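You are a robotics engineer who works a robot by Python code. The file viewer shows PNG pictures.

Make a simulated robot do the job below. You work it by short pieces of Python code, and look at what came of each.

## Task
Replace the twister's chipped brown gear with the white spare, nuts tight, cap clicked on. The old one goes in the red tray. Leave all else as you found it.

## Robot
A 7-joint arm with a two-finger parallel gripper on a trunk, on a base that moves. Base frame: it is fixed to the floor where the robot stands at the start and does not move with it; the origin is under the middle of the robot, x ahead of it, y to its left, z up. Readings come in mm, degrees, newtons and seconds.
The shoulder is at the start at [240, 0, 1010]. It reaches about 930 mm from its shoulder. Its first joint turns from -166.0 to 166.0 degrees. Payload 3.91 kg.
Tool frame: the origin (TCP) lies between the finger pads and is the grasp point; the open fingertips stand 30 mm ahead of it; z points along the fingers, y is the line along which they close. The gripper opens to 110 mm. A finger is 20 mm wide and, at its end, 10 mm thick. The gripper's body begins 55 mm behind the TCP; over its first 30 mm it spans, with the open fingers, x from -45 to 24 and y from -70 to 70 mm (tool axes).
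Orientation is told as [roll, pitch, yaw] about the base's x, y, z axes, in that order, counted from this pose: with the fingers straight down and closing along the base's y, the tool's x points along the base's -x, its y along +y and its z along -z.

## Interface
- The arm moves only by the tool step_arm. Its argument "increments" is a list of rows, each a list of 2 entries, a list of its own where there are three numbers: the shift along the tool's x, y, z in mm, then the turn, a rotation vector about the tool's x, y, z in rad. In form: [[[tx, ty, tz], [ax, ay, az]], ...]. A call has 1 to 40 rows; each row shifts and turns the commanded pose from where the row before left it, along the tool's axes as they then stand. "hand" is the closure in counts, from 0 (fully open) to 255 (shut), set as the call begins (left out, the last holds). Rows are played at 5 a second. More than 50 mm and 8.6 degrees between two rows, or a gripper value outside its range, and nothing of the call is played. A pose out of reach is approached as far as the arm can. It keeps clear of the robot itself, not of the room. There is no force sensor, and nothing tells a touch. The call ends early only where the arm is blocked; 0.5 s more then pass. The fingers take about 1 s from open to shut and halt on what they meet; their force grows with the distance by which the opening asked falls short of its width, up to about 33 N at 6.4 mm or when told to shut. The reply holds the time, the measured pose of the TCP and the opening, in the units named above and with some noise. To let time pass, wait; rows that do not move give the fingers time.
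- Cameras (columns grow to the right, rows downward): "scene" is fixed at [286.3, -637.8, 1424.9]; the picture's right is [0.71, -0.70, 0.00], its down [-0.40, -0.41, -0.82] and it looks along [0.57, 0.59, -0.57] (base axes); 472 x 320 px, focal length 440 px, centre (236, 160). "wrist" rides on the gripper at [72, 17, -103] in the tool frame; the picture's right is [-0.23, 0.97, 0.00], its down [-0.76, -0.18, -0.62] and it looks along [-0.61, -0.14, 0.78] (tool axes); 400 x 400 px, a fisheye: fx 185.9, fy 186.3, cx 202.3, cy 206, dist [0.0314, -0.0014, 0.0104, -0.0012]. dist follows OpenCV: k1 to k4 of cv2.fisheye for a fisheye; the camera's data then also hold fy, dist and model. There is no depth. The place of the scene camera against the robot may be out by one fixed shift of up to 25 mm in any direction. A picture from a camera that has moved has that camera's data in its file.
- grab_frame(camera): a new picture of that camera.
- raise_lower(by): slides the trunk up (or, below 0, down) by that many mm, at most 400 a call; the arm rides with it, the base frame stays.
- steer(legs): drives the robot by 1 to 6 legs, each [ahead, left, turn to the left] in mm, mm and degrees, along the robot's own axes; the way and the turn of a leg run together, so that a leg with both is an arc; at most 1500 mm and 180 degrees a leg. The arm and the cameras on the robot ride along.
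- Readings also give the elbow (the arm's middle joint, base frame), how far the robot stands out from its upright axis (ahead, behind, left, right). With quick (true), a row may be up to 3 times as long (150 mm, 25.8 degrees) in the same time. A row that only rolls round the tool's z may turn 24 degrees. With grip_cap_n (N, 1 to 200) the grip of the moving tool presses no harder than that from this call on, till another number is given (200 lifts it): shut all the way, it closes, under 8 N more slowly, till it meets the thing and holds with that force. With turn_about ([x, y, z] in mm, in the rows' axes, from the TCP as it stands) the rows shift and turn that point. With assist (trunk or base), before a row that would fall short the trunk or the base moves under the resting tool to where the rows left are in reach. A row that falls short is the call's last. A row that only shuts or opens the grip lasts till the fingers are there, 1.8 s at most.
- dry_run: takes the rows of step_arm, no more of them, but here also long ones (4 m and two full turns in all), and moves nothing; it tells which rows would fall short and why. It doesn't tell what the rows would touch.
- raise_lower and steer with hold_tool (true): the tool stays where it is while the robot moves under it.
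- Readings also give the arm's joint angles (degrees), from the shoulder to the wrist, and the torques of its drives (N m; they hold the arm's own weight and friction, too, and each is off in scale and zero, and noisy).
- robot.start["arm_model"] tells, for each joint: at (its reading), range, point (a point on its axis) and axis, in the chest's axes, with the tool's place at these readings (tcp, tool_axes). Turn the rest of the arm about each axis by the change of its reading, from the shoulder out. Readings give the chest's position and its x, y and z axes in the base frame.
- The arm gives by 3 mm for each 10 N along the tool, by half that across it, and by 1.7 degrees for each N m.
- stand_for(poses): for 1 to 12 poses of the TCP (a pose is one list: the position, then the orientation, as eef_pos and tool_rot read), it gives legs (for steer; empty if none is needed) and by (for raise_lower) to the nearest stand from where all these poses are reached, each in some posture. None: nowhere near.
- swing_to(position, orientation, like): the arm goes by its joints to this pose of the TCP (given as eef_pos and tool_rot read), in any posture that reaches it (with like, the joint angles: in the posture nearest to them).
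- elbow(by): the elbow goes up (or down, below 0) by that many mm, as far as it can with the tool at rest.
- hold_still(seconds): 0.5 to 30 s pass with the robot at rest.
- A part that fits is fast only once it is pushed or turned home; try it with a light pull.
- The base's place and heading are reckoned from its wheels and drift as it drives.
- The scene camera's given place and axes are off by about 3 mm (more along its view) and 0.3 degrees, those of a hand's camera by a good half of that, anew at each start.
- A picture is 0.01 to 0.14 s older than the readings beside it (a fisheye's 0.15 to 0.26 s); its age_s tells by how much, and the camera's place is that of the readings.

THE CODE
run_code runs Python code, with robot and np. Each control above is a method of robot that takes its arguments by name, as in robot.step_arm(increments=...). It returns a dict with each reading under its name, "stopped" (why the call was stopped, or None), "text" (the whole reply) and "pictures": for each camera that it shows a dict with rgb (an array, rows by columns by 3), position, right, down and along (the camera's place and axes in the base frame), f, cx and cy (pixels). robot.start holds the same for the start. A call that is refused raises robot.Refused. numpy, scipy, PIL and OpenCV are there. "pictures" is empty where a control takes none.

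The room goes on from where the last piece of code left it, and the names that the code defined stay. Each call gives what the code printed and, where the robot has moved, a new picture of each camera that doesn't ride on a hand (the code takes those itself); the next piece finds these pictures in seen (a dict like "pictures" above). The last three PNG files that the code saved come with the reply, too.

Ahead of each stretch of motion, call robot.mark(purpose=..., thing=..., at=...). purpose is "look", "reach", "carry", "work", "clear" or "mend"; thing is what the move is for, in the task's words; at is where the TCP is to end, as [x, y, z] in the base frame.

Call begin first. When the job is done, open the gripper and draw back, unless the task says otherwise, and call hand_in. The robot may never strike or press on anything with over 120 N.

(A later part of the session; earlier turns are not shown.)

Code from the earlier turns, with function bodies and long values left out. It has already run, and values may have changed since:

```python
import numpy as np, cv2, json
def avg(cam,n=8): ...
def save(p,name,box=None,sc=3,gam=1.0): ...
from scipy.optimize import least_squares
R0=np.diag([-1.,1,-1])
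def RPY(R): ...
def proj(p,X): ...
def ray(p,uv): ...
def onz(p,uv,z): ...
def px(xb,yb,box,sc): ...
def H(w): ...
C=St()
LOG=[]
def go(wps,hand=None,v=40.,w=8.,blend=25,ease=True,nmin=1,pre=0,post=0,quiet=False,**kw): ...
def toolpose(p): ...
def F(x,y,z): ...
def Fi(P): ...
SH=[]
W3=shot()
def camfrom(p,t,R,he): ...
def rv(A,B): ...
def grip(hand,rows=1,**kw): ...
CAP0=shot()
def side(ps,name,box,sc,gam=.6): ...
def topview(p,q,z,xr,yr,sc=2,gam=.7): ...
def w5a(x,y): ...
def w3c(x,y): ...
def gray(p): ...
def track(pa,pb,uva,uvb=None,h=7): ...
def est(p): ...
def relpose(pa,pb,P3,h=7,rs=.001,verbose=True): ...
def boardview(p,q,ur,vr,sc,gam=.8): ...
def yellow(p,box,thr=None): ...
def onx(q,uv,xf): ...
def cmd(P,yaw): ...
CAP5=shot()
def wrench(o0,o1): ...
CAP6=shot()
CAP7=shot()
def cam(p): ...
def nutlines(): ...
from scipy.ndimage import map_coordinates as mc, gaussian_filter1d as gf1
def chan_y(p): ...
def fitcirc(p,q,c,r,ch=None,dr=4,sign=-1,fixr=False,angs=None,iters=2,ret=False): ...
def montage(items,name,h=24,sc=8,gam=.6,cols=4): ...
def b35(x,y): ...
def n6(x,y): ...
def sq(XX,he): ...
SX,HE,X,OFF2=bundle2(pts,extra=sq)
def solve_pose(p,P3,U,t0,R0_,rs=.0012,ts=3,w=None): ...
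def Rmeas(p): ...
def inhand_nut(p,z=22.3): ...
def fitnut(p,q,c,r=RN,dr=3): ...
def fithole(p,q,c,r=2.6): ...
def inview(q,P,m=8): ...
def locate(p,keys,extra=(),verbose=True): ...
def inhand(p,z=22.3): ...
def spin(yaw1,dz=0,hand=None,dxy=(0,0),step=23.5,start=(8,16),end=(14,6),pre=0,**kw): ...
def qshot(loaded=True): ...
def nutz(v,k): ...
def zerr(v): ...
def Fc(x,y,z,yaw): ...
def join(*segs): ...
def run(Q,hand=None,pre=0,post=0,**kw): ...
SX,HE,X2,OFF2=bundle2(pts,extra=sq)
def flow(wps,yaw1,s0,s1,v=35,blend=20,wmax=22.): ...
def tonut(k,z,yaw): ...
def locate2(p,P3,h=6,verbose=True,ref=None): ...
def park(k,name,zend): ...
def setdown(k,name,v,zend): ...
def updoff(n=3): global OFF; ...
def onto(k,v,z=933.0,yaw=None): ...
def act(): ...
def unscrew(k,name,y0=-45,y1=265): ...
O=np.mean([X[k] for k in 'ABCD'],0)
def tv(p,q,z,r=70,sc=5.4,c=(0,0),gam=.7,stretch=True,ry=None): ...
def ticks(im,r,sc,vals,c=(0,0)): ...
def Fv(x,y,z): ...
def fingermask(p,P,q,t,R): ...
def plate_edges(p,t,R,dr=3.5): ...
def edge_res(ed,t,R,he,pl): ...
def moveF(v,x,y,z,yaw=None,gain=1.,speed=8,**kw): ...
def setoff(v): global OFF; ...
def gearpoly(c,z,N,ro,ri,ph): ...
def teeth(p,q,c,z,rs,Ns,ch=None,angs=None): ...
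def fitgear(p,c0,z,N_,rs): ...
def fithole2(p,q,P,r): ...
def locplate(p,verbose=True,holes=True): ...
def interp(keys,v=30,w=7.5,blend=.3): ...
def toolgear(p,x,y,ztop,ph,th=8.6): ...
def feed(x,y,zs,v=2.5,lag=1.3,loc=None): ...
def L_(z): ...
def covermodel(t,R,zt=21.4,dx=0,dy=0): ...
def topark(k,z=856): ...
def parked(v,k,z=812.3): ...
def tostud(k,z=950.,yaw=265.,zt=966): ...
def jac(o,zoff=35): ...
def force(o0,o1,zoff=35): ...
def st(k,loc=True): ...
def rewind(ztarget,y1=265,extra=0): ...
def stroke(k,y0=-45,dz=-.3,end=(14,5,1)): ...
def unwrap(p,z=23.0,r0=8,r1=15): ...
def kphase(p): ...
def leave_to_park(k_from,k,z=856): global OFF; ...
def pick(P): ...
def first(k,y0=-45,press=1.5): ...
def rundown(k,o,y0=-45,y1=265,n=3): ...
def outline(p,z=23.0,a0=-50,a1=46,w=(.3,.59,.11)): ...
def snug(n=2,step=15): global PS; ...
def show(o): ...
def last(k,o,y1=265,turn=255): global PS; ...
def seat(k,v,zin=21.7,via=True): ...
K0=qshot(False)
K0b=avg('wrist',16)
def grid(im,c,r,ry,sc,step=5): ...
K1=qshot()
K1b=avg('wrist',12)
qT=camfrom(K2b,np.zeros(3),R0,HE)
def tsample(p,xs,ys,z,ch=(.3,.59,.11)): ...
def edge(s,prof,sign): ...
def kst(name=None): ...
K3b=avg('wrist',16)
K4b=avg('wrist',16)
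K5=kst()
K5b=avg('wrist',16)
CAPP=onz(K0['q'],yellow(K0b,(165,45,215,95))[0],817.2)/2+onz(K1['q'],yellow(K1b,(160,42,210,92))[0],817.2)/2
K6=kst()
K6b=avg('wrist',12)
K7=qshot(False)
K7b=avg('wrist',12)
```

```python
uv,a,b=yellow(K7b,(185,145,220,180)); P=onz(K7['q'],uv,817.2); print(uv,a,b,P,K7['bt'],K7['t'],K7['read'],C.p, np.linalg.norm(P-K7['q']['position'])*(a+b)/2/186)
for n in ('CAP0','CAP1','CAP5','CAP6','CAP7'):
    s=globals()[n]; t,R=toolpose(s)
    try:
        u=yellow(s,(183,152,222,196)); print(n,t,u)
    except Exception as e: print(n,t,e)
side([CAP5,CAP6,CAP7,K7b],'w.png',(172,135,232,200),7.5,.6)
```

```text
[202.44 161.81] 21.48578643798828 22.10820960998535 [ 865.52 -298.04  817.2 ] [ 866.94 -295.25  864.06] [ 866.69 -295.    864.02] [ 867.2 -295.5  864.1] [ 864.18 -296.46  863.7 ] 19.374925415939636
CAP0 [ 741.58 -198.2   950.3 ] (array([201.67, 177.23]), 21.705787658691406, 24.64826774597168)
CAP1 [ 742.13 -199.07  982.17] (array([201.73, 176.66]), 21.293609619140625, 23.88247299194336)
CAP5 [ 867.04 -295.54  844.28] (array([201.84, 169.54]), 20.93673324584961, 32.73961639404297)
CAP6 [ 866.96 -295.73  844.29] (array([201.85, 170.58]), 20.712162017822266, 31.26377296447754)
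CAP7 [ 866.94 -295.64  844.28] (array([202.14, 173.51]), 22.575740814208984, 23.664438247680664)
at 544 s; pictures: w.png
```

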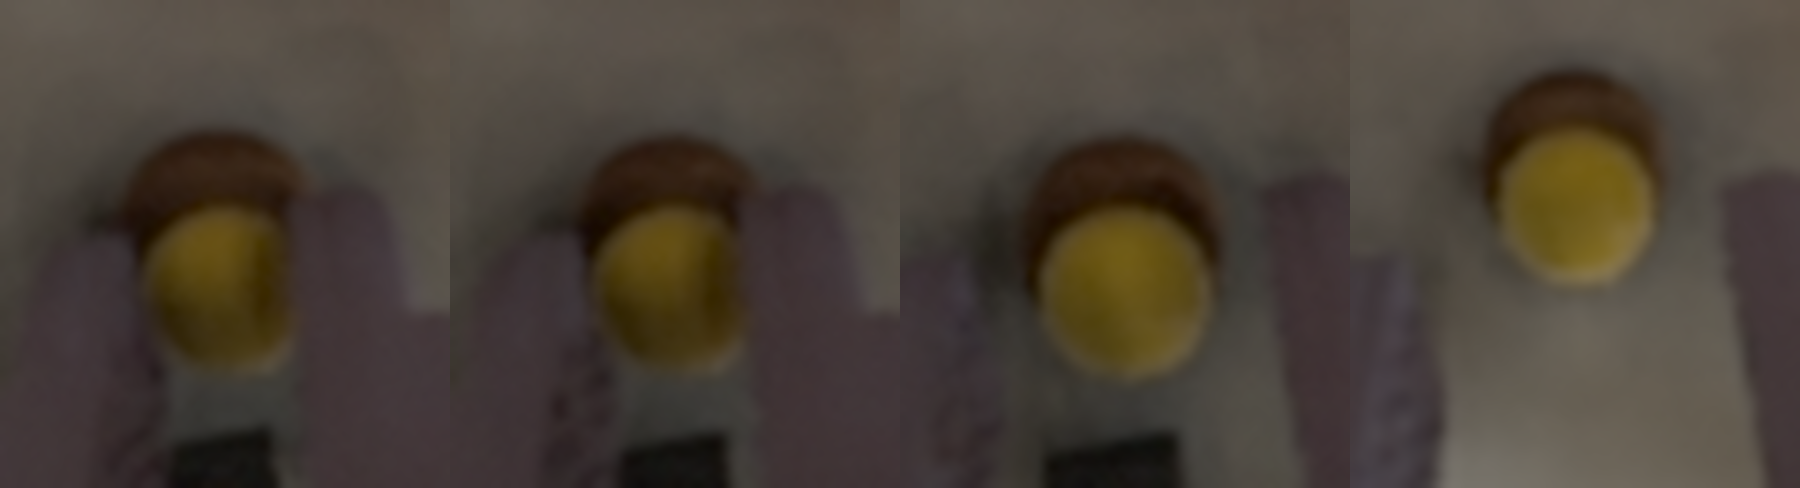

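```python
OFF=np.array([1.7,1.1,.3])
o=go([cmd([865.7,-297.7,843.0],80.3)],v=9,post=2)
K8=qshot(False); K8['bt']=(K8['t']+K8['read'])/2; K8b=avg('wrist',12)
def ballfit(p,uv0,r0=11,ch=None,amask=None):
    im=np.asarray(p['rgb'],np.float32); g=np.log(im[...,1]+im[...,0]*.3+8) if ch is None else ch
    c=np.array(uv0,float); r=r0
    A=np.radians(np.arange(0,360,6.)); 
    if amask is not None: A=A[amask(np.degrees(A))]
    U=np.c_[np.cos(A),np.sin(A)]
    for it in range(3):
        rs=np.arange(r-2.2,r+2.2,.04); P=c+U[:,None,:]*rs[None,:,None]-.5
        prof=mc(g,[P[...,1].ravel(),P[...,0].ravel()],order=3,mode='nearest').reshape(len(A),-1)
        d=np.abs(gf1(prof,5,axis=1,order=1,mode='nearest')); k=d.argmax(1); E=c+U*rs[k][:,None]
        o_=least_squares(lambda x:np.hypot(E[:,0]-x[0],E[:,1]-x[1])-x[2],np.r_[c,r],loss='cauchy',f_scale=.25); c,r=o_.x[:2],o_.x[2]
    return c,round(r,2),int((np.abs(o_.fun)<.4).sum()),len(A)
def toolxy(uv,z):
    P=onz(qT,uv,-z); return (R0.T@P)
for n,pp,u0,r0 in (('K8',K8b,(202,176),11.5),('CAP7',CAP7,(202,173.5),11.5),('K7',K7b,(202.4,162),10.3),('W3',W3,(202,177),11.8)):
    c=ballfit(pp,u0,r0); print(n,c,toolxy(c[0],26))
print(yellow(K8b,(183,158,222,196)),K8['bt'])
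side([CAP7,K8b],'w.png',(172,140,232,205),12,.5)
```

```text
t 545.5 pos [866.1, -297.7, 842.7] rot [-0.1, 0.2, 80.5] err [2.1 1.1 0. ] [-0.21 -0.07  0.2 ] grip 32.0 
   q [-33.0, 100.9, 95.0, 93.1, 79.4, 84.3, 40.3] tq [0.01, 18.75, -7.85, -1.14, 0.04, -0.08, -0.07] chest z 1010.4
K8 (array([203.33, 176.59]), np.float64(11.65), 48, 60) [-0.35  0.98 26.  ]
CAP7 (array([202.01, 174.06]), np.float64(11.69), 56, 60) [ 2.11  0.49 26.  ]
K7 (array([202.12, 162.58]), np.float64(10.48), 56, 60) [11.81  2.85 26.  ]
W3 (array([202.18, 176.48]), np.float64(11.66), 42, 60) [-0.05  0.11 26.  ]
(array([203.41, 176.55]), 21.971593856811523, 23.9123477935791) [ 866.82 -297.75  842.24]
at 546 s; pictures: scene, w.png
```

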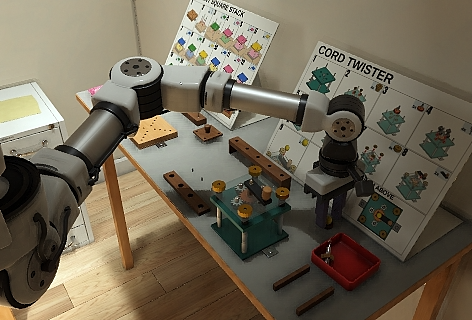

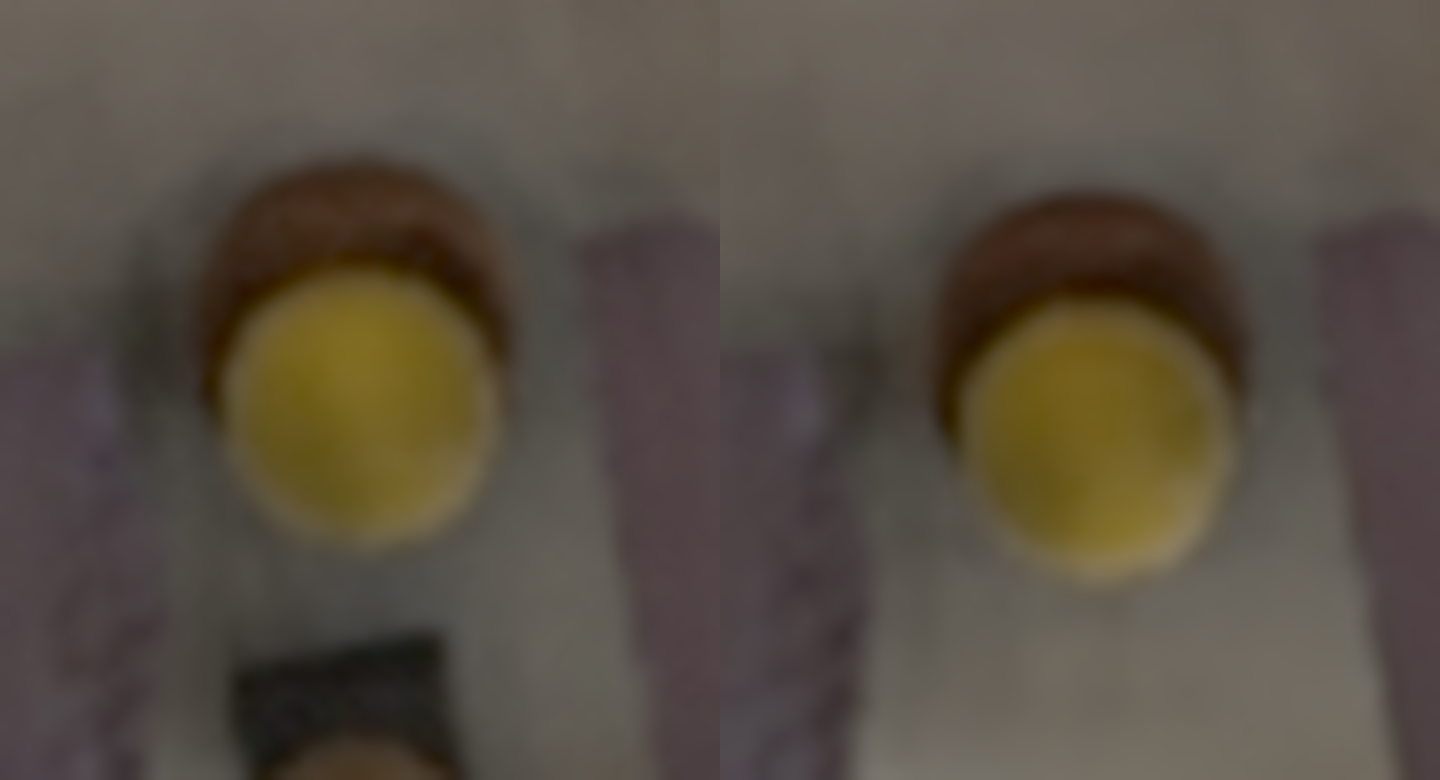

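```python
for n in ('W3','CAP0'):
    s=globals()[n]; s2=dict(s); s2['t'],s2['R']=toolpose(s); s2.setdefault('read',s2['t']); s2['cp']=s2['t']-OFF; s2.setdefault('rread',RPY(s2['R']))
    locate(s2,'ABCD'); uv=ballfit(s,(202,177),11.8)[0]; d=ray(s2['q'],uv); p0=s2['q']['position']; s_=np.dot(O[:2]-p0[:2],d[:2])/np.dot(d[:2],d[:2]); print(n,'tcp',Fi(s2['bt']),'cap',Fi(p0+d*s_),uv)
d=C.R@np.array([0,.85,0])
o=go([tuple(C.p+d)+(C.yaw,)],hand=H(24),ease=False,post=2,quiet=True)
K9=qshot(False); K9b=avg('wrist',12); c=ballfit(K9b,(202,176),11.5); print(c,toolxy(c[0],25.5),(K9['t']+K9['read'])/2)
```

```text
located [ 740.9  -198.71  951.13] [ 0.02  0.03 80.46] -cmd [1.02 0.56 1.31] ['C', 'D'] [2.93 2.89] res [ 0.    0.01  0.   -0.01]
W3 tcp [  0.02   0.33 951.13] cap [ -0.18   0.04 925.73] [202.18 176.48]
located [ 741.36 -198.75  949.96] [ 0.02  0.06 80.49] -cmd [ 1.48  0.54 -0.04] ['A', 'C', 'D'] [2.69 2.93 2.89] res [-0.07 -0.31 -0.12  0.07  0.21  0.07]
CAP0 tcp [  0.49   0.37 949.96] cap [  0.7   -0.17 925.8 ] [201.6  177.11]
(array([203.09, 176.79]), np.float64(11.85), 52, 60) [-0.22  0.82 25.5 ] [ 866.82 -297.75  842.34]
at 547 s; pictures: scene
```

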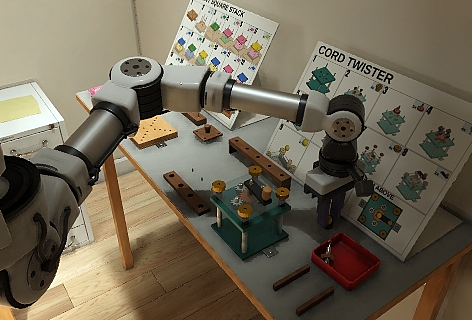

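```python
d=C.R@np.array([0,.7,0])
o=go([tuple(C.p+d)+(C.yaw,)],ease=False,post=2,quiet=True)
K9=qshot(False); K9b=avg('wrist',12); c=ballfit(K9b,(202,176),11.5); e=toolxy(c[0],25.5); print(c,e,(K9['t']+K9['read'])/2)
if abs(e[1]-.1)<.55:
    o=grip(255,rows=2)
    K10=qshot(); K10b=avg('wrist',12); print(yellow(K10b,(183,162,222,196)))
    side([K9b,K10b,CAP6],'w.png',(172,140,232,205),10,.5)
```

```text
(array([201.86, 176.28]), np.float64(11.74), 50, 60) [ 0.46 -0.02 25.5 ] [ 864.49 -297.2   842.41]
t 548.5 pos [863.8, -297.2, 843.1] rot [-0.1, 0.2, 80.5] err [1.33 1.34 0.4 ] [-0.21 -0.07  0.2 ] grip 16.1 
   q [-33.2, 100.9, 94.9, 93.5, 79.4, 84.3, 40.1] tq [0.25, 18.84, -7.71, -1.44, 0.08, -0.06, -0.07] chest z 1010.4
(array([202.06, 176.9 ]), 19.622800827026367, 24.809059143066406)
at 549 s; pictures: scene, w.png
```

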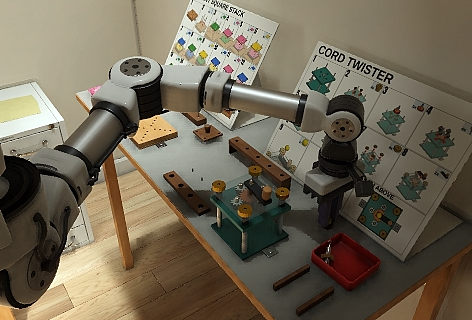

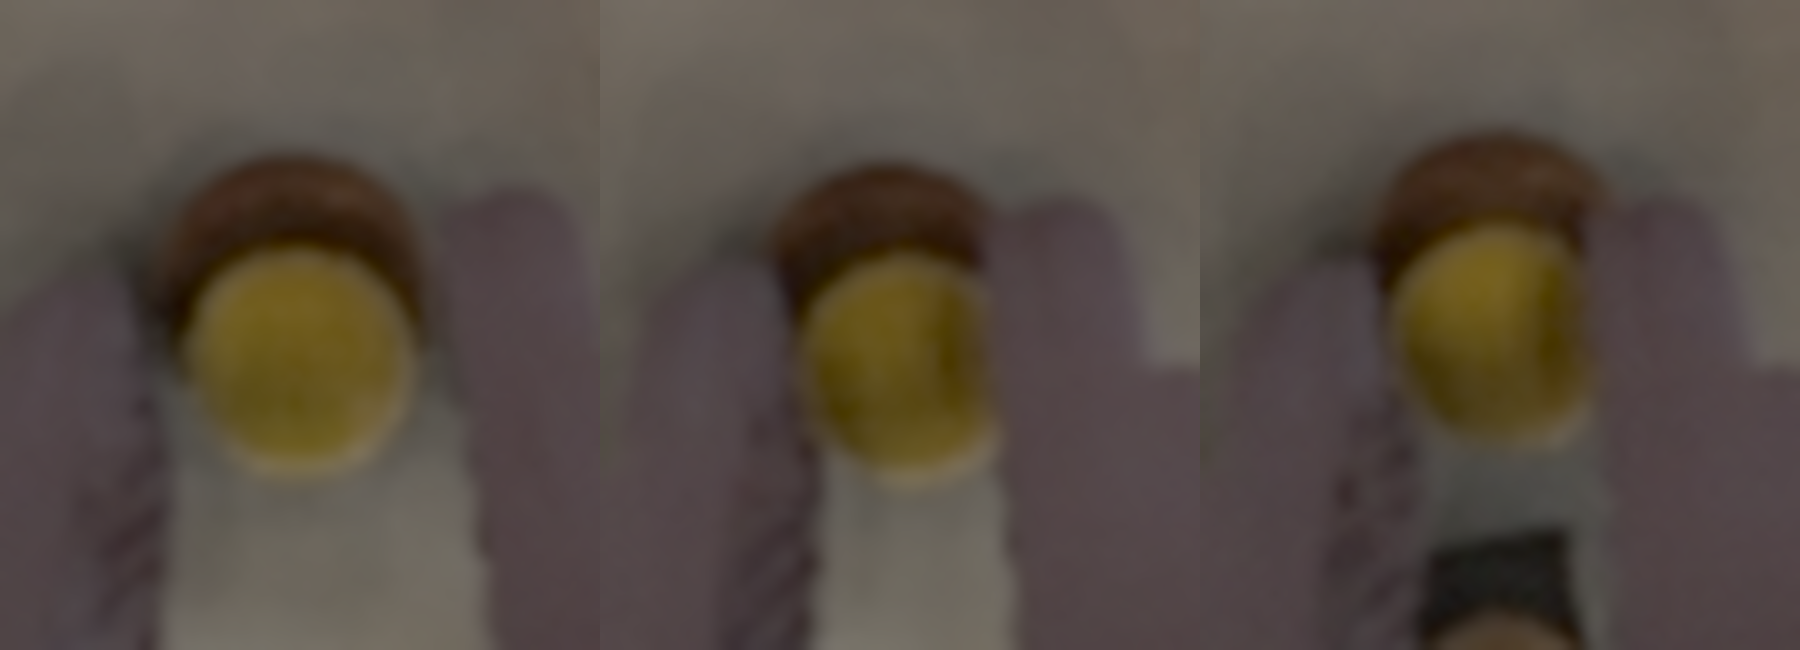

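```python
for i,l in enumerate(LOG[:34]):
    o_=l[2]
    if 'eef_pos' in o_: print(i,o_['time_s'],np.round(Fi(o_['eef_pos']),1),'cmd z',round(l[0][2],1),'grip',o_['grip_width'],o_['joint torques'])
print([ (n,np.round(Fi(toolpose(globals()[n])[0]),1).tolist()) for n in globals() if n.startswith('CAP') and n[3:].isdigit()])
print(X['cap'],X['disc'])
```

```text
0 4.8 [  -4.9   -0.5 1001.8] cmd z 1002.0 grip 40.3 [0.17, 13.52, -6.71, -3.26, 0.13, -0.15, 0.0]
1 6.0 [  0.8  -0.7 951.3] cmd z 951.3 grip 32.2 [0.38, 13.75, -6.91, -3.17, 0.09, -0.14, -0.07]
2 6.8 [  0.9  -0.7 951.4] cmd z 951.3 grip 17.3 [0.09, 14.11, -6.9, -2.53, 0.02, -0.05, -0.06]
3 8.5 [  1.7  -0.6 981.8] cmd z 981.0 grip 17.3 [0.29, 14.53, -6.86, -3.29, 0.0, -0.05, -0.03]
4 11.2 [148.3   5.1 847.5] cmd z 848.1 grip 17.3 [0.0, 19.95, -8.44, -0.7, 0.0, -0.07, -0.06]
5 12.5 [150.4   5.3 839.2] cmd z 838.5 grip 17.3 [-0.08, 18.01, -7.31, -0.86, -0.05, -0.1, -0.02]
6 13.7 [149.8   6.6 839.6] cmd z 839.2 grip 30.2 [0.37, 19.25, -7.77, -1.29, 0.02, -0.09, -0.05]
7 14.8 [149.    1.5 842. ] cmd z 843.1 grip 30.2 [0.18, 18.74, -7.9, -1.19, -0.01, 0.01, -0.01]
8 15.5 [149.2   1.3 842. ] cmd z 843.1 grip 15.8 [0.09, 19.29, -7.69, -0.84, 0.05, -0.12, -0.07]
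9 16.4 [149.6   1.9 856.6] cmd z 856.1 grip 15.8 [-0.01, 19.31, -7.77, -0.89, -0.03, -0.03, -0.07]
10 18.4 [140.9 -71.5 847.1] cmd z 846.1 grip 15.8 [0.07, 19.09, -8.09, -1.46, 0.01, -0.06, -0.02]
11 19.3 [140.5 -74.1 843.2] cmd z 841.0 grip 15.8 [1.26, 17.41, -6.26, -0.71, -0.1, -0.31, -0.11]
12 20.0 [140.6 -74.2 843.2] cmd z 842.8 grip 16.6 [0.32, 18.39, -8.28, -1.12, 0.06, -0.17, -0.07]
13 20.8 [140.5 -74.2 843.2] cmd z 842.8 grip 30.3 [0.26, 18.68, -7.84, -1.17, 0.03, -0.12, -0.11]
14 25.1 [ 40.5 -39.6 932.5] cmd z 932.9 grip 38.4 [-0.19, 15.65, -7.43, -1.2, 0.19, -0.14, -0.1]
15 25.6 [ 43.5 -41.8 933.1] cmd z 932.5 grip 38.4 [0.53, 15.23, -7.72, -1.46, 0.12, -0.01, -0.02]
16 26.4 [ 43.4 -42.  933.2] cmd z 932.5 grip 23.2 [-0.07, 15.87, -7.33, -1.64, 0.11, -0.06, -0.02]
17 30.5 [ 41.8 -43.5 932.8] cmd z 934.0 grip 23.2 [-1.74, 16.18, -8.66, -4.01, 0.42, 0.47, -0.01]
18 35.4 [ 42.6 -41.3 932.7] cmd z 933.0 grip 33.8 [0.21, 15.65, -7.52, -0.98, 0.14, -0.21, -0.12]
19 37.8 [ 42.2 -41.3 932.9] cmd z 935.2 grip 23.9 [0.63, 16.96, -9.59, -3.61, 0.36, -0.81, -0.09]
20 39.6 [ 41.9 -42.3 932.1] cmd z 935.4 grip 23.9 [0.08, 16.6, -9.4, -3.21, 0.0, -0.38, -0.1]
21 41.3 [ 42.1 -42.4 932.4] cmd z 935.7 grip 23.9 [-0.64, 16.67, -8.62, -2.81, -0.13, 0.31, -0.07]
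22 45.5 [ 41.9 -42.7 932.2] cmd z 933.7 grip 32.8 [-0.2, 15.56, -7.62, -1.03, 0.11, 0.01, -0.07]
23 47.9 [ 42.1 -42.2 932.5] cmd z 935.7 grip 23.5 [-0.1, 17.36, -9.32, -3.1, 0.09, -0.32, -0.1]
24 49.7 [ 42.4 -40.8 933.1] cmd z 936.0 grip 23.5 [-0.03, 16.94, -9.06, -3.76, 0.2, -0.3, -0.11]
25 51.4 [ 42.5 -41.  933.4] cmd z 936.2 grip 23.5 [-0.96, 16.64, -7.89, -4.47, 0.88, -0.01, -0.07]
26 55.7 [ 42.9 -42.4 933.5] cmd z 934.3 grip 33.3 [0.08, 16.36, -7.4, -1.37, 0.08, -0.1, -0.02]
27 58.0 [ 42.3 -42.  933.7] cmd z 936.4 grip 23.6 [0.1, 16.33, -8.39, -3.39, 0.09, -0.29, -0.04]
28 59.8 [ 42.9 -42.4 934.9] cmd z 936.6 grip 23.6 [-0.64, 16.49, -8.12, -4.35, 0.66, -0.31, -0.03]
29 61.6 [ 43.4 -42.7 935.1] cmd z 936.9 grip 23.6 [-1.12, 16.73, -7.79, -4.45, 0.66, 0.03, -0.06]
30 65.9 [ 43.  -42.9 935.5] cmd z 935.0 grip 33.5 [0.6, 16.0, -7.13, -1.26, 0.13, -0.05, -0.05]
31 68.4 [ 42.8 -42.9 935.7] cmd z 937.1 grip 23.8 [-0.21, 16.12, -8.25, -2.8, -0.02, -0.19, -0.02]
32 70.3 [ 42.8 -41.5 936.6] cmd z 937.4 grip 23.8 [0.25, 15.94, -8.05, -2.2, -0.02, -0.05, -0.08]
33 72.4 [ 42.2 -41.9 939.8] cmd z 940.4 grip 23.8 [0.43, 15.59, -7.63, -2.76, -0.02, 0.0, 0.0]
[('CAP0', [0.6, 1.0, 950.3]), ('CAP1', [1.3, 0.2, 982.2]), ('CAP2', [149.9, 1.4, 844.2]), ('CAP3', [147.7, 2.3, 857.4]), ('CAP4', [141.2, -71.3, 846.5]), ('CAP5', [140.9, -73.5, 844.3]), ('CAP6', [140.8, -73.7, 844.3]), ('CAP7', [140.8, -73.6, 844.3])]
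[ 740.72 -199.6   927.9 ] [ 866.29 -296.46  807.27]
at 549 s; pictures: none, as the robot has not moved
```

```python
def yblob(p,uv,r):
    im=np.asarray(p['rgb'],np.float32); R_,G_,B_=im[...,0],im[...,1],im[...,2]
    # lemon yellow: green close to red, blue low; the brown disc has much less green
    m=(G_-B_)-.55*(R_-B_)
    x0,y0=int(uv[0]-r-5),int(uv[1]-r-5); n=int(2*r+11)
    if x0<0 or y0<0 or x0+n>400 or y0+n>400: return None
    s=cv2.resize(m[y0:y0+n,x0:x0+n],None,fx=8,fy=8,interpolation=cv2.INTER_CUBIC)
    hi=np.percentile(s,88); 
    if hi<12: return None
    b=(s>.5*hi).astype(np.uint8); nn,l,stt,ce=cv2.connectedComponentsWithStats(b); k=1+np.argmax(stt[1:,4])
    return np.array(px(ce[k][0],ce[k][1],(x0,y0),8)),np.sqrt(stt[k,4]/np.pi)/8
obs=[]; P0=np.array([865.7,-296.5,815.])
for i,s in enumerate(SH):
    if 'q' not in s or s is K8 or s is K9 or s is K10 or i>=len(SH)-3: continue
    q=s['q']
    if not inview(q,P0,15): continue
    uv=proj(q,P0)[0]; d=np.linalg.norm(P0-q['position']); r=9.2/d*186*1.05
    b=yblob(s,uv,r)
    if b is None or abs(b[1]/r-1)>.13 or np.linalg.norm(b[0]-uv)>4: continue
    obs.append((i,q,b[0],b[1]/r,s))
def fitP(ob):
    o_=least_squares(lambda P:np.concatenate([proj(q,P)[0]-u for _,q,u,_,_ in ob]),P0,loss='soft_l1',f_scale=.3); return o_
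o_=fitP(obs); print(len(obs),o_.x,Fi(o_.x), np.sqrt(np.diag(np.linalg.inv(o_.jac.T@o_.jac)))*.3)
for (i,q,u,rr,s),e in zip(obs,o_.fun.reshape(-1,2)): print(i,np.round(Fi(q['position'])),np.round(u,1),round(rr,2),np.round(e,2))
```

```text
36 [ 865.62 -295.2   815.51] [139.42 -73.39 815.51] [0.15 0.18 0.28]
15 [  41.   30. 1036.] [273.3 166.5] 0.92 [ 0.08 -0.14]
19 [  44.   31. 1036.] [274.7 164. ] 0.91 [-0.26  0.42]
20 [  44.   31. 1036.] [274.7 164. ] 0.92 [-0.25  0.39]
24 [  43.   32. 1036.] [274.5 163.4] 0.91 [-0.28  0.51]
32 [  59.   29. 1043.] [278.6 148.3] 0.91 [-0.05 -0.07]
38 [ -25.   29. 1039.] [332.7 141.7] 0.98 [ 0.11 -0.16]
39 [ -25.   29. 1043.] [330.8 141.7] 0.97 [ 0.06 -0.15]
44 [ -24.  114. 1041.] [324.5 188.8] 0.99 [0.28 0.15]
48 [  60.  114. 1042.] [279.  198.1] 0.95 [-0.78  0.04]
68 [ 66. 127. 994.] [ 71.3 192.1] 0.95 [-0.01 -0.27]
69 [ 67. 129. 984.] [ 65.2 195. ] 0.95 [ 0.24 -0.  ]
70 [ 66. 127. 984.] [ 65.8 195.5] 0.95 [ 0.48 -0.11]
71 [  66.  127. 1024.] [ 80.2 179.4] 0.96 [ 0.23 -0.13]
93 [  53.   30. 1052.] [274.6 151.3] 0.93 [ 0.18 -0.4 ]
94 [  54.   30. 1045.] [276.5 153.3] 0.92 [-0.26 -0.36]
95 [  53.   30. 1040.] [277.9 154.8] 0.92 [-0.06 -0.19]
96 [  53.   30. 1039.] [278.  154.7] 0.92 [-0.02  0.1 ]
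97 [  53.   30. 1039.] [277.9 154.7] 0.92 [ 0.05 -0.04]
102 [ -11.  -92. 1036.] [138.3 175.8] 0.92 [ 0.54 -0.02]
105 [ -32.  114. 1054.] [315.5 192.6] 1.0 [-0.08  0.34]
106 [ -31.  114. 1044.] [317.7 196.3] 1.0 [-0.15  0.15]
107 [ -31.  115. 1038.] [319.3 198.4] 0.99 [0.03 0.16]
114 [ -32.   30. 1053.] [324.7 148.3] 0.98 [ 0.12 -0.34]
115 [ -31.   30. 1046.] [326.9 150. ] 0.97 [ 0.12 -0.23]
116 [ -31.   30. 1038.] [330.1 151.7] 0.97 [ 0.1  -0.15]
123 [  41.  116. 1052.] [261.6 206.6] 0.97 [0.2  0.23]
124 [  43.  116. 1050.] [260.5 207.6] 0.96 [-0.03  0.23]
125 [  43.  116. 1045.] [261.4 209.5] 0.95 [0.12 0.22]
126 [  43.  115. 1037.] [263.2 211.6] 0.94 [0.08 0.07]
131 [131. -65. 960.] [191.1  71.3] 0.91 [-2.31 -0.44]
132 [131. -65. 936.] [185.2  68.5] 0.95 [0.81 0.65]
133 [ -18.  -70. 1072.] [ 96.8 112.8] 0.97 [-0.1  -0.08]
134 [ -16.  -69. 1057.] [ 92.6 113.8] 0.97 [-0.16 -0.18]
135 [ -17.  -70. 1054.] [ 90.8 115.1] 0.96 [-0.17 -0.12]
136 [ -16.  -69. 1049.] [ 89.7 115.3] 0.96 [-0.37 -0.13]
137 [ -17.  -69. 1049.] [ 89.2 115.6] 0.96 [-0.12 -0.07]
at 549 s; pictures: none, as the robot has not moved
```

```python
robot.mark(purpose='carry',thing='cap',at=list(F(.1,-1,954)))
OFF=np.array([1.2,1.1,.3])
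o=go([(C.p[0],C.p[1],988,80.3),Fc(.1,-1,988,80.3),Fc(.1,-1,968,80.3)],v=32,blend=20,post=2,quiet=True)
FREE=o; K11=kst(); K11b=avg('wrist',12); print(K11['bt']-K11['cp'],yellow(K11b,(183,162,222,196)))
save(K11b,'w.png',(150,90,260,210),8,.6)
```

```text
t 551.4 tcp [  1.55  -1.89 967.23] read [  0.57  -1.46 967.76] cmd+OFF [  0.1  -1.  968. ] rpy [0.0, -0.1, 80.3] F [0. 0. 0.] j7 -0.09 grip 16.1 None
[ 2.47 -0.02 -0.47] (array([202.97, 175.64]), 19.721939086914062, 25.66077423095703)
at 551 s; pictures: scene, w.png
```

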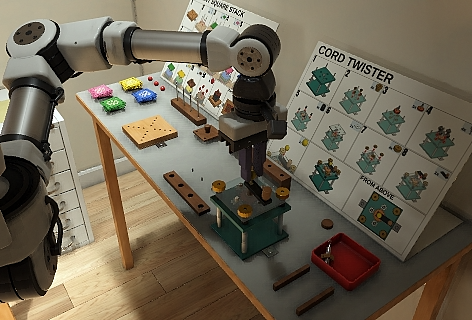

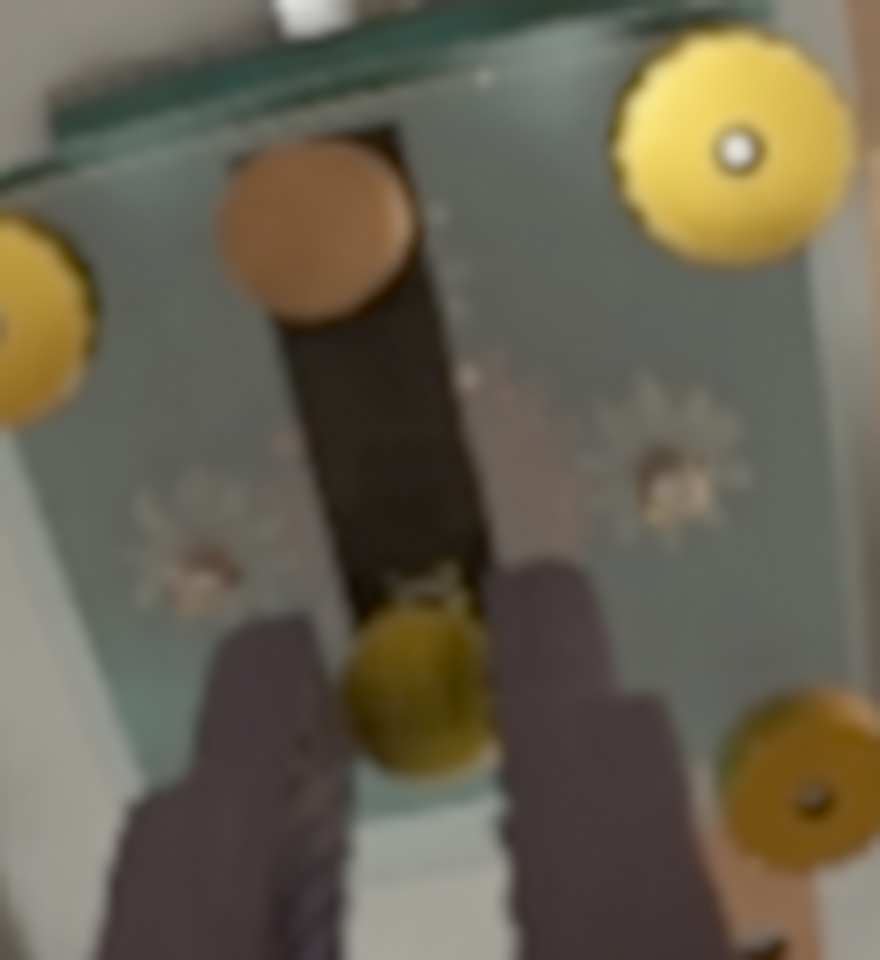

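```python
OFF=np.array([1.55,.7,.1])
o=go([Fc(.1,-1,966,80.3),Fc(.1,-1,961,80.3)],v=1.8,blend=0,ease=False,post=2,quiet=True)
K12=kst(); K12b=avg('wrist',12); print(K12['bt']-K12['cp'])
side([K11b,K12b],'w.png',(172,140,232,205),13,.5)
```

```text
t 552.7 tcp [  0.48  -1.   959.89] read [  1.26  -0.67 960.83] cmd+OFF [  0.1  -1.  961. ] rpy [0.0, -0.1, 80.4] F [ 0.2  -0.18 -1.53] j7 -0.08 grip 16.1 None
[ 1.93  0.63 -1.01]
at 553 s; pictures: scene, w.png
```

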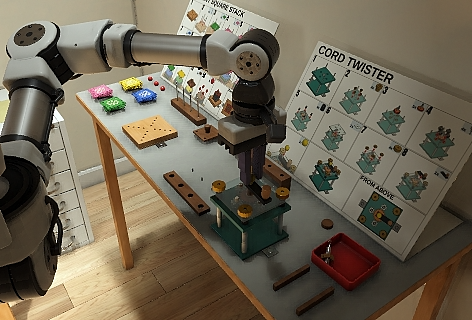

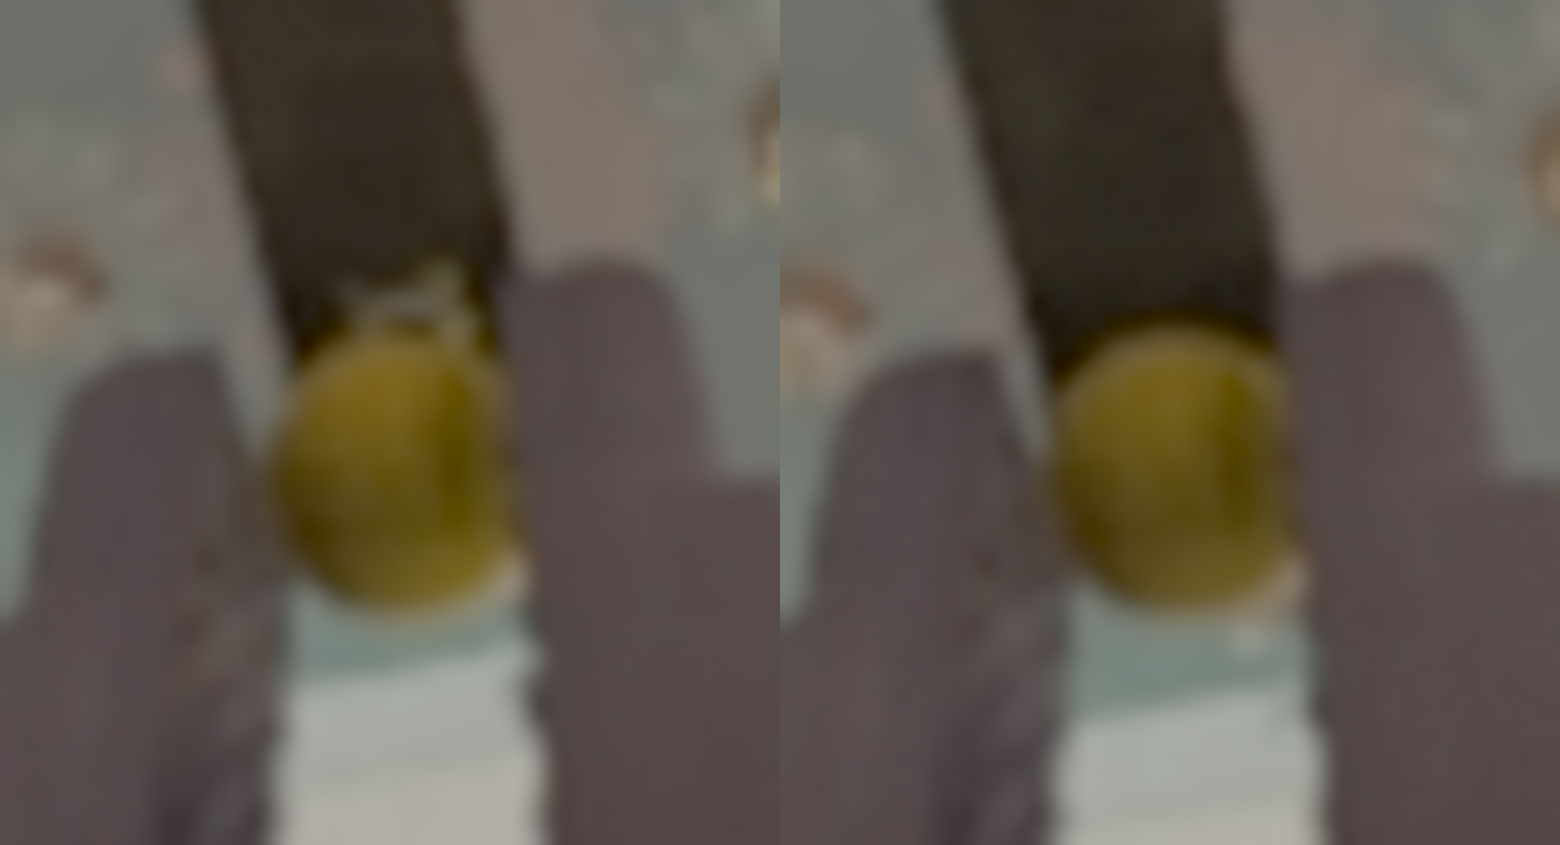

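```python
OFF=np.array([1.85,.7,-.3])
o=go([Fc(.1,-1,956,80.3)],v=1.8,blend=0,ease=False,post=2,quiet=True)
K13=kst(); K13b=avg('wrist',12); print(K13['bt']-K13['cp'])
side([K12b,K13b,W3],'w.png',(150,95,240,200),6.5,.6)
```

```text
t 553.9 tcp [  0.09  -1.88 957.78] read [  0.    -1.08 958.05] cmd+OFF [  0.1  -1.  956. ] rpy [0.0, -0.1, 80.3] F [ 0.3  -0.05  1.21] j7 -0.01 grip 16.1 None
[ 1.69 -0.16  1.48]
at 554 s; pictures: scene, w.png
```

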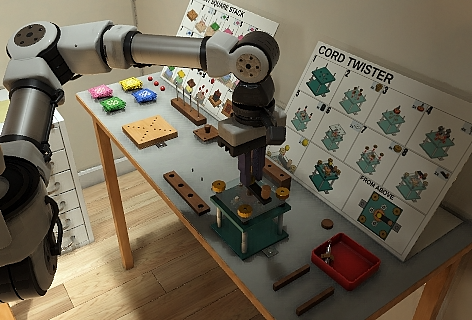

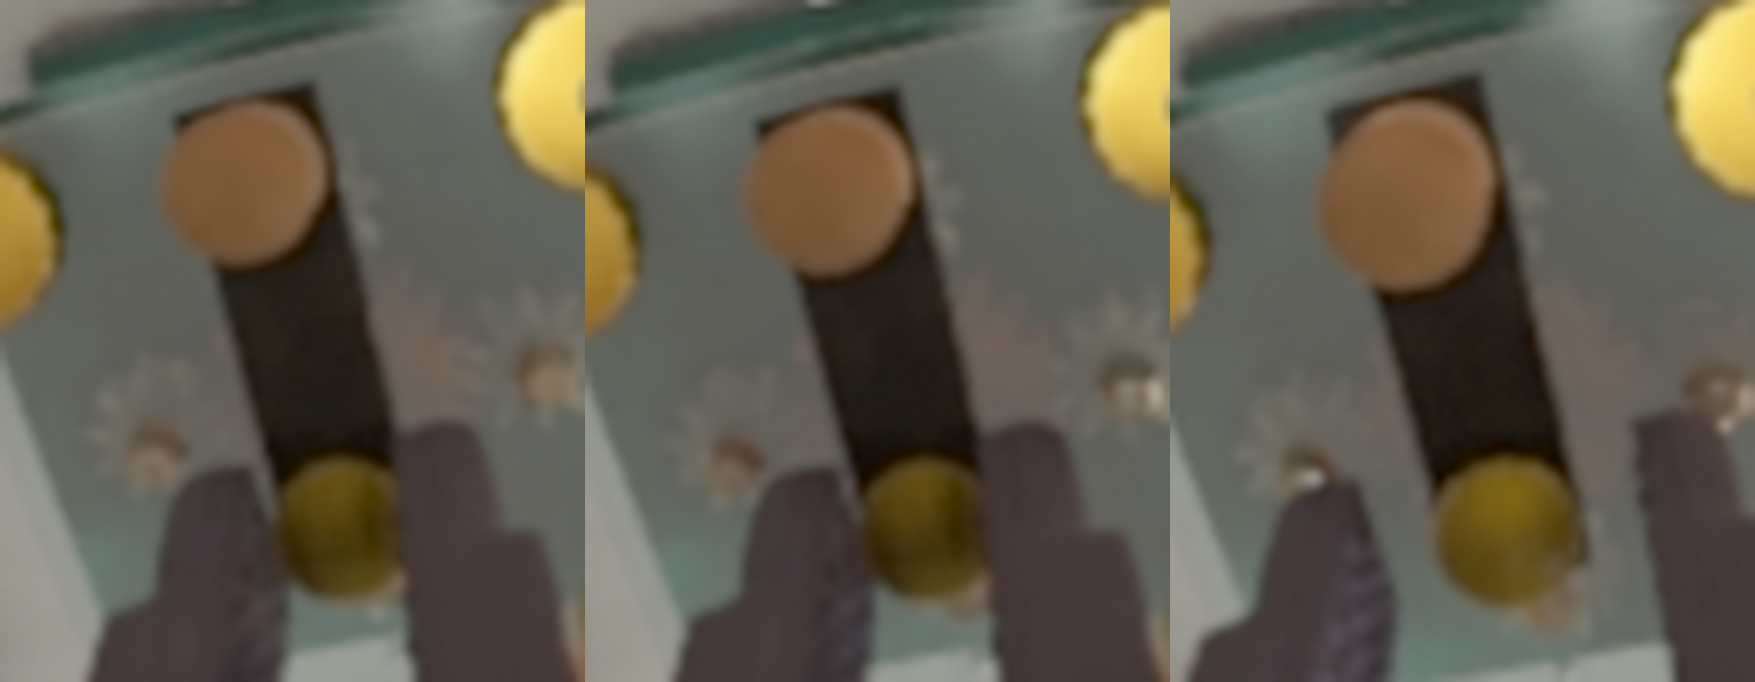

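```python
robot.mark(purpose='work',thing='cap',at=list(F(.1,-1,953.5)))
o=go([(C.p[0],C.p[1]+.2,C.p[2]-3,C.yaw)],v=1.5,blend=0,ease=False,post=2,quiet=True)
K14=kst(); K14b=avg('wrist',12); print(K14['bt']-K14['cp'])
side([K13b,K14b,W3],'w.png',(150,95,240,200),6.5,.6)
```

```text
t 555.0 tcp [ -0.51  -1.4  957.71] read [  0.35  -1.52 957.89] cmd+OFF [  0.07  -0.8  953.  ] rpy [-0.4, -0.1, 80.5] F [ 2.17 -0.54  8.07] j7 -0.07 grip 16.1 None
[1.18 0.21 4.41]
at 555 s; pictures: scene, w.png
```

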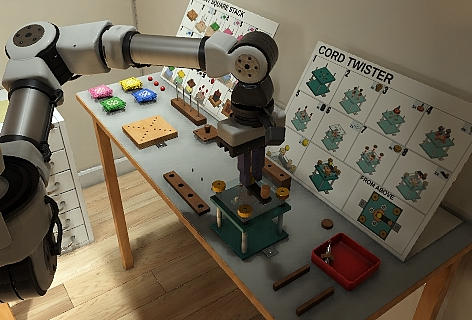

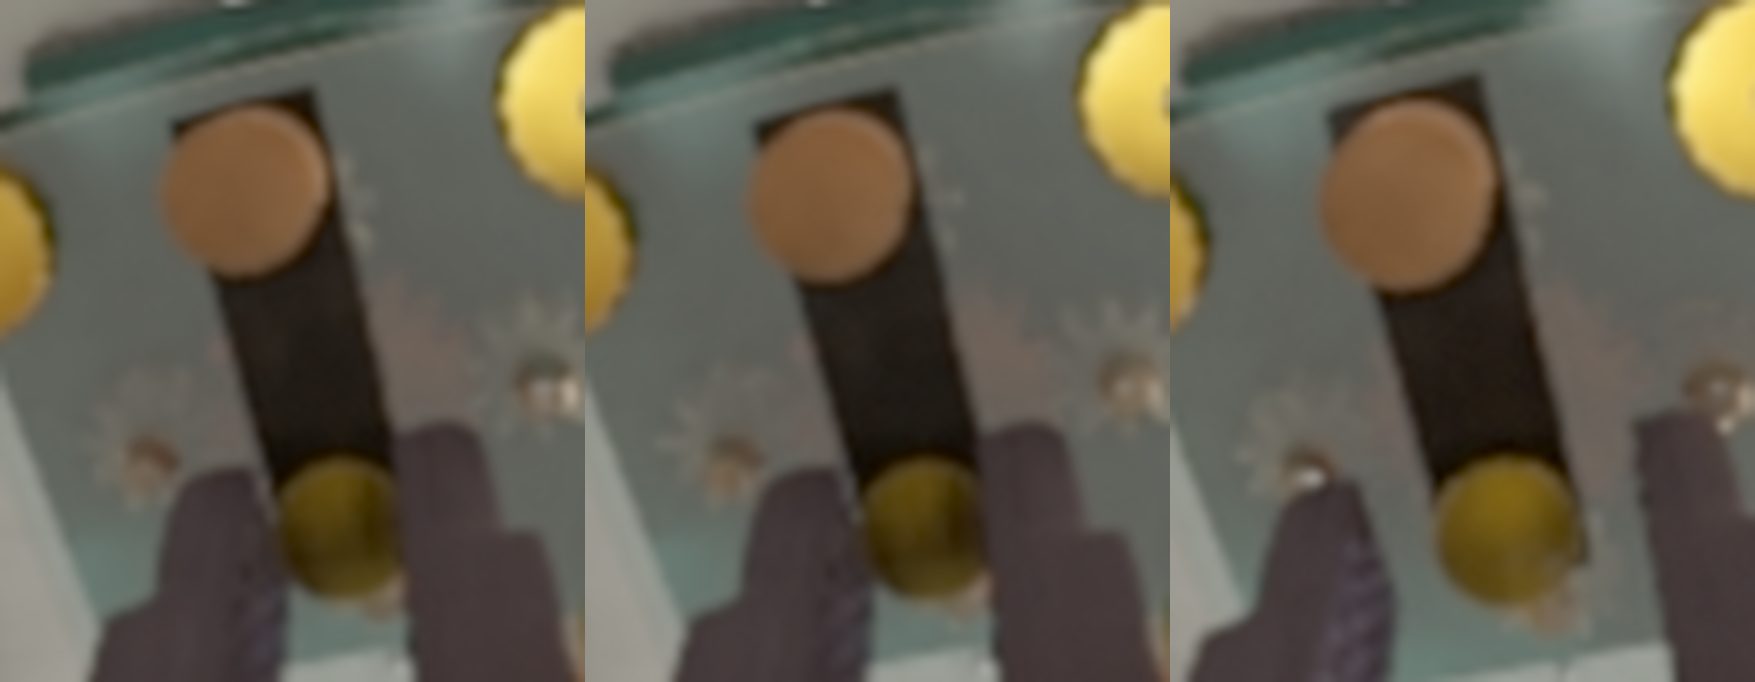

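```python
def knob(p,uv):
    im=np.asarray(p['rgb'],np.float32); m=im[...,0]-im[...,2]; r=19
    x0,y0=int(uv[0]-r),int(uv[1]-r); s=cv2.resize(m[y0:y0+2*r,x0:x0+2*r],None,fx=8,fy=8,interpolation=cv2.INTER_CUBIC)
    hi=np.median(s[120:180,120:180]); b=(s>.5*hi).astype(np.uint8); nn,l,stt,ce=cv2.connectedComponentsWithStats(b); k=l[150,150]
    return np.array(px(ce[k][0],ce[k][1],(x0,y0),8)),np.sqrt(stt[k,4]/np.pi)/8
def wrapshot(s):
    s2=dict(s); s2['t'],s2['R']=toolpose(s); s2.setdefault('read',s2['t']); s2['cp']=s2['t']-OFF; s2.setdefault('rread',RPY(s2['R'])); locate(s2,'ABCD',verbose=False); return s2
W3l=wrapshot(W3); C0l=wrapshot(CAP0)
def farend(pb,q,z=918):
    ys=np.arange(-48,-60,-.03); xs=np.array([-7.,-6.5,-6,-5.5,-5])
    P=np.array([[F(x,y,z) for y in ys] for x in xs]).reshape(-1,3); uv=proj(q,P)-.5
    pr=mc(np.asarray(pb['rgb'],np.float32)[...,2],[uv[:,1],uv[:,0]],order=3).reshape(len(xs),-1).mean(0); return edge(ys,pr,1)
for n,pb,pk in (('K5 level',K5b,K5),('K6 free',K6b,K6),('K11',K11b,K11),('K12',K12b,K12),('K13',K13b,K13),('K14',K14b,K14),('W3',W3,W3l),('CAP0',CAP0,C0l)):
    uv,r=knob(pb,(186,125)); P=Fi(onz(pk['q'],uv,936)); print(n,np.round(Fi(pk['bt']),1),np.round(uv,1),round(r,2),'knob',np.round(P,2),'far',round(farend(pb,pk['q']),2))
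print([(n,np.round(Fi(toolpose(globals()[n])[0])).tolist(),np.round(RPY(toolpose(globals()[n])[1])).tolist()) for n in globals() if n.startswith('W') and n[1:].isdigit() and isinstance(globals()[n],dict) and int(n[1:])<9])
```

```text
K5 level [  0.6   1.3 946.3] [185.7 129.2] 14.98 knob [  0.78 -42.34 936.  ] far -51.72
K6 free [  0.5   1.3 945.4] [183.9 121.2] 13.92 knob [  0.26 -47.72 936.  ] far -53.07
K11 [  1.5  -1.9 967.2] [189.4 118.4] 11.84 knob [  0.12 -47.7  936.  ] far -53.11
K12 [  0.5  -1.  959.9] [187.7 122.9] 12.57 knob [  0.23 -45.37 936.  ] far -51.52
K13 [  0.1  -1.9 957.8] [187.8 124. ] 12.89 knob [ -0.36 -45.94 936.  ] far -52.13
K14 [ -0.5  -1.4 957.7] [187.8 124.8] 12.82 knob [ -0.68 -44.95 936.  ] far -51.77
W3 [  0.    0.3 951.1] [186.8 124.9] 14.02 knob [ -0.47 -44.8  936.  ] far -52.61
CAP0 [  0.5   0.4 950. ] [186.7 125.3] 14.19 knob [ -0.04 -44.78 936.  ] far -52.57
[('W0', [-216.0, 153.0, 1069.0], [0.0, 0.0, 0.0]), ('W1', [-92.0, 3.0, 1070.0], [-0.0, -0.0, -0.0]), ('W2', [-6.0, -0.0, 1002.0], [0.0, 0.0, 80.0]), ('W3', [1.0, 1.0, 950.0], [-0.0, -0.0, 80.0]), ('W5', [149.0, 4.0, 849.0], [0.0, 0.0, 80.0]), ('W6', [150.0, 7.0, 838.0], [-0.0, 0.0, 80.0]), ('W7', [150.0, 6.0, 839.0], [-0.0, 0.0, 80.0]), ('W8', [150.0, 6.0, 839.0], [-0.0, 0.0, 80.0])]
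at 555 s; pictures: none, as the robot has not moved
```

```python
o=go([(C.p[0]+.2,C.p[1],C.p[2]-3.5,C.yaw)],v=1.5,blend=0,ease=False,post=2,quiet=True)
K15=kst(); K15b=avg('wrist',12); print(K15['bt']-K15['cp'])
def crankrep(pb,pk):
    uv,r=knob(pb,(186,125)); P=Fi(onz(pk['q'],uv,936)); fe=farend(pb,pk['q']); print('knob',np.round(P,2),'far',round(fe,2),'tilt measure',round(P[1]-fe,2))
crankrep(K15b,K15)
side([K14b,K15b,W3],'w.png',(150,95,240,200),6.5,.6)
```

```text
t 556.1 tcp [ -0.25  -1.65 956.72] read [ -0.02  -2.27 956.59] cmd+OFF [  0.26  -0.77 949.5 ] rpy [-0.2, 0.1, 80.4] F [ 1.12 -1.43 13.5 ] j7 -0.05 grip 16.1 None
[ 1.19 -0.08  6.92]
knob [ -0.14 -43.68 936.  ] far -51.82 tilt measure 8.14
at 556 s; pictures: scene, w.png
```

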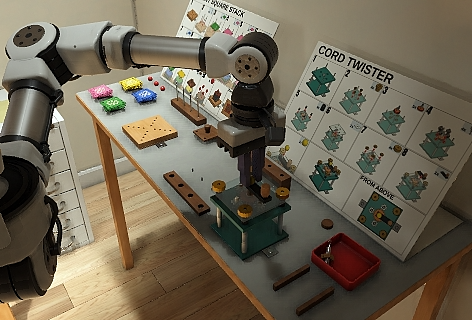

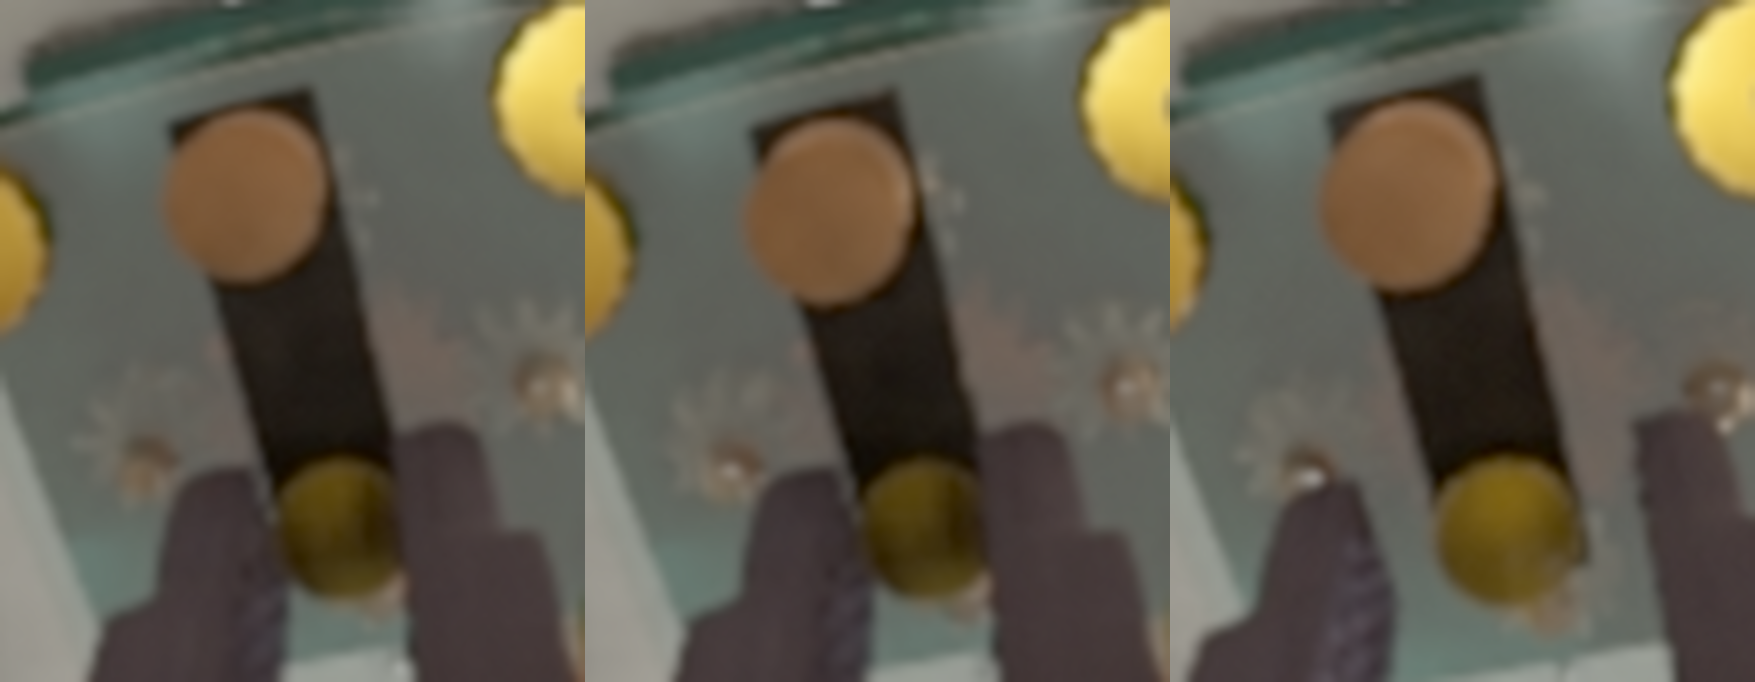

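```python
o=go([(C.p[0],C.p[1],C.p[2]-2,C.yaw)],v=1.5,blend=0,ease=False,post=2,quiet=True)
K16=kst(); K16b=avg('wrist',12); crankrep(K16b,K16)
if K15['bt'][2]-K16['bt'][2]<.9:
    zs=(K16['bt'][2]+K15['bt'][2])/2
    P=Fc(-.1,-1.6,zs+2.2,80.3)
    o=go([P],v=2.5,blend=0,ease=True,post=2,quiet=True)
    K17=kst(); K17b=avg('wrist',12); crankrep(K17b,K17)
    side([K16b,K17b,W3],'w.png',(150,95,240,200),6.5,.6)
```

```text
t 557.1 tcp [ -0.03  -1.9  956.4 ] read [  0.58  -2.11 957.01] cmd+OFF [  0.26  -0.77 947.5 ] rpy [-0.3, -0.2, 80.5] F [ 0.53  0.93 17.11] j7 -0.04 grip 16.1 None
knob [  0.1  -43.95 936.  ] far -51.96 tilt measure 8.02
t 559.0 tcp [ -0.17  -2.27 957.69] read [ -0.09  -2.32 958.26] cmd+OFF [ -0.1   -1.6  958.76] rpy [0.0, 0.0, 80.5] F [-0.36 -0.84 -3.67] j7 -0.09 grip 16.1 None
knob [  0.03 -44.06 936.  ] far -52.23 tilt measure 8.17
at 559 s; pictures: scene, w.png
```

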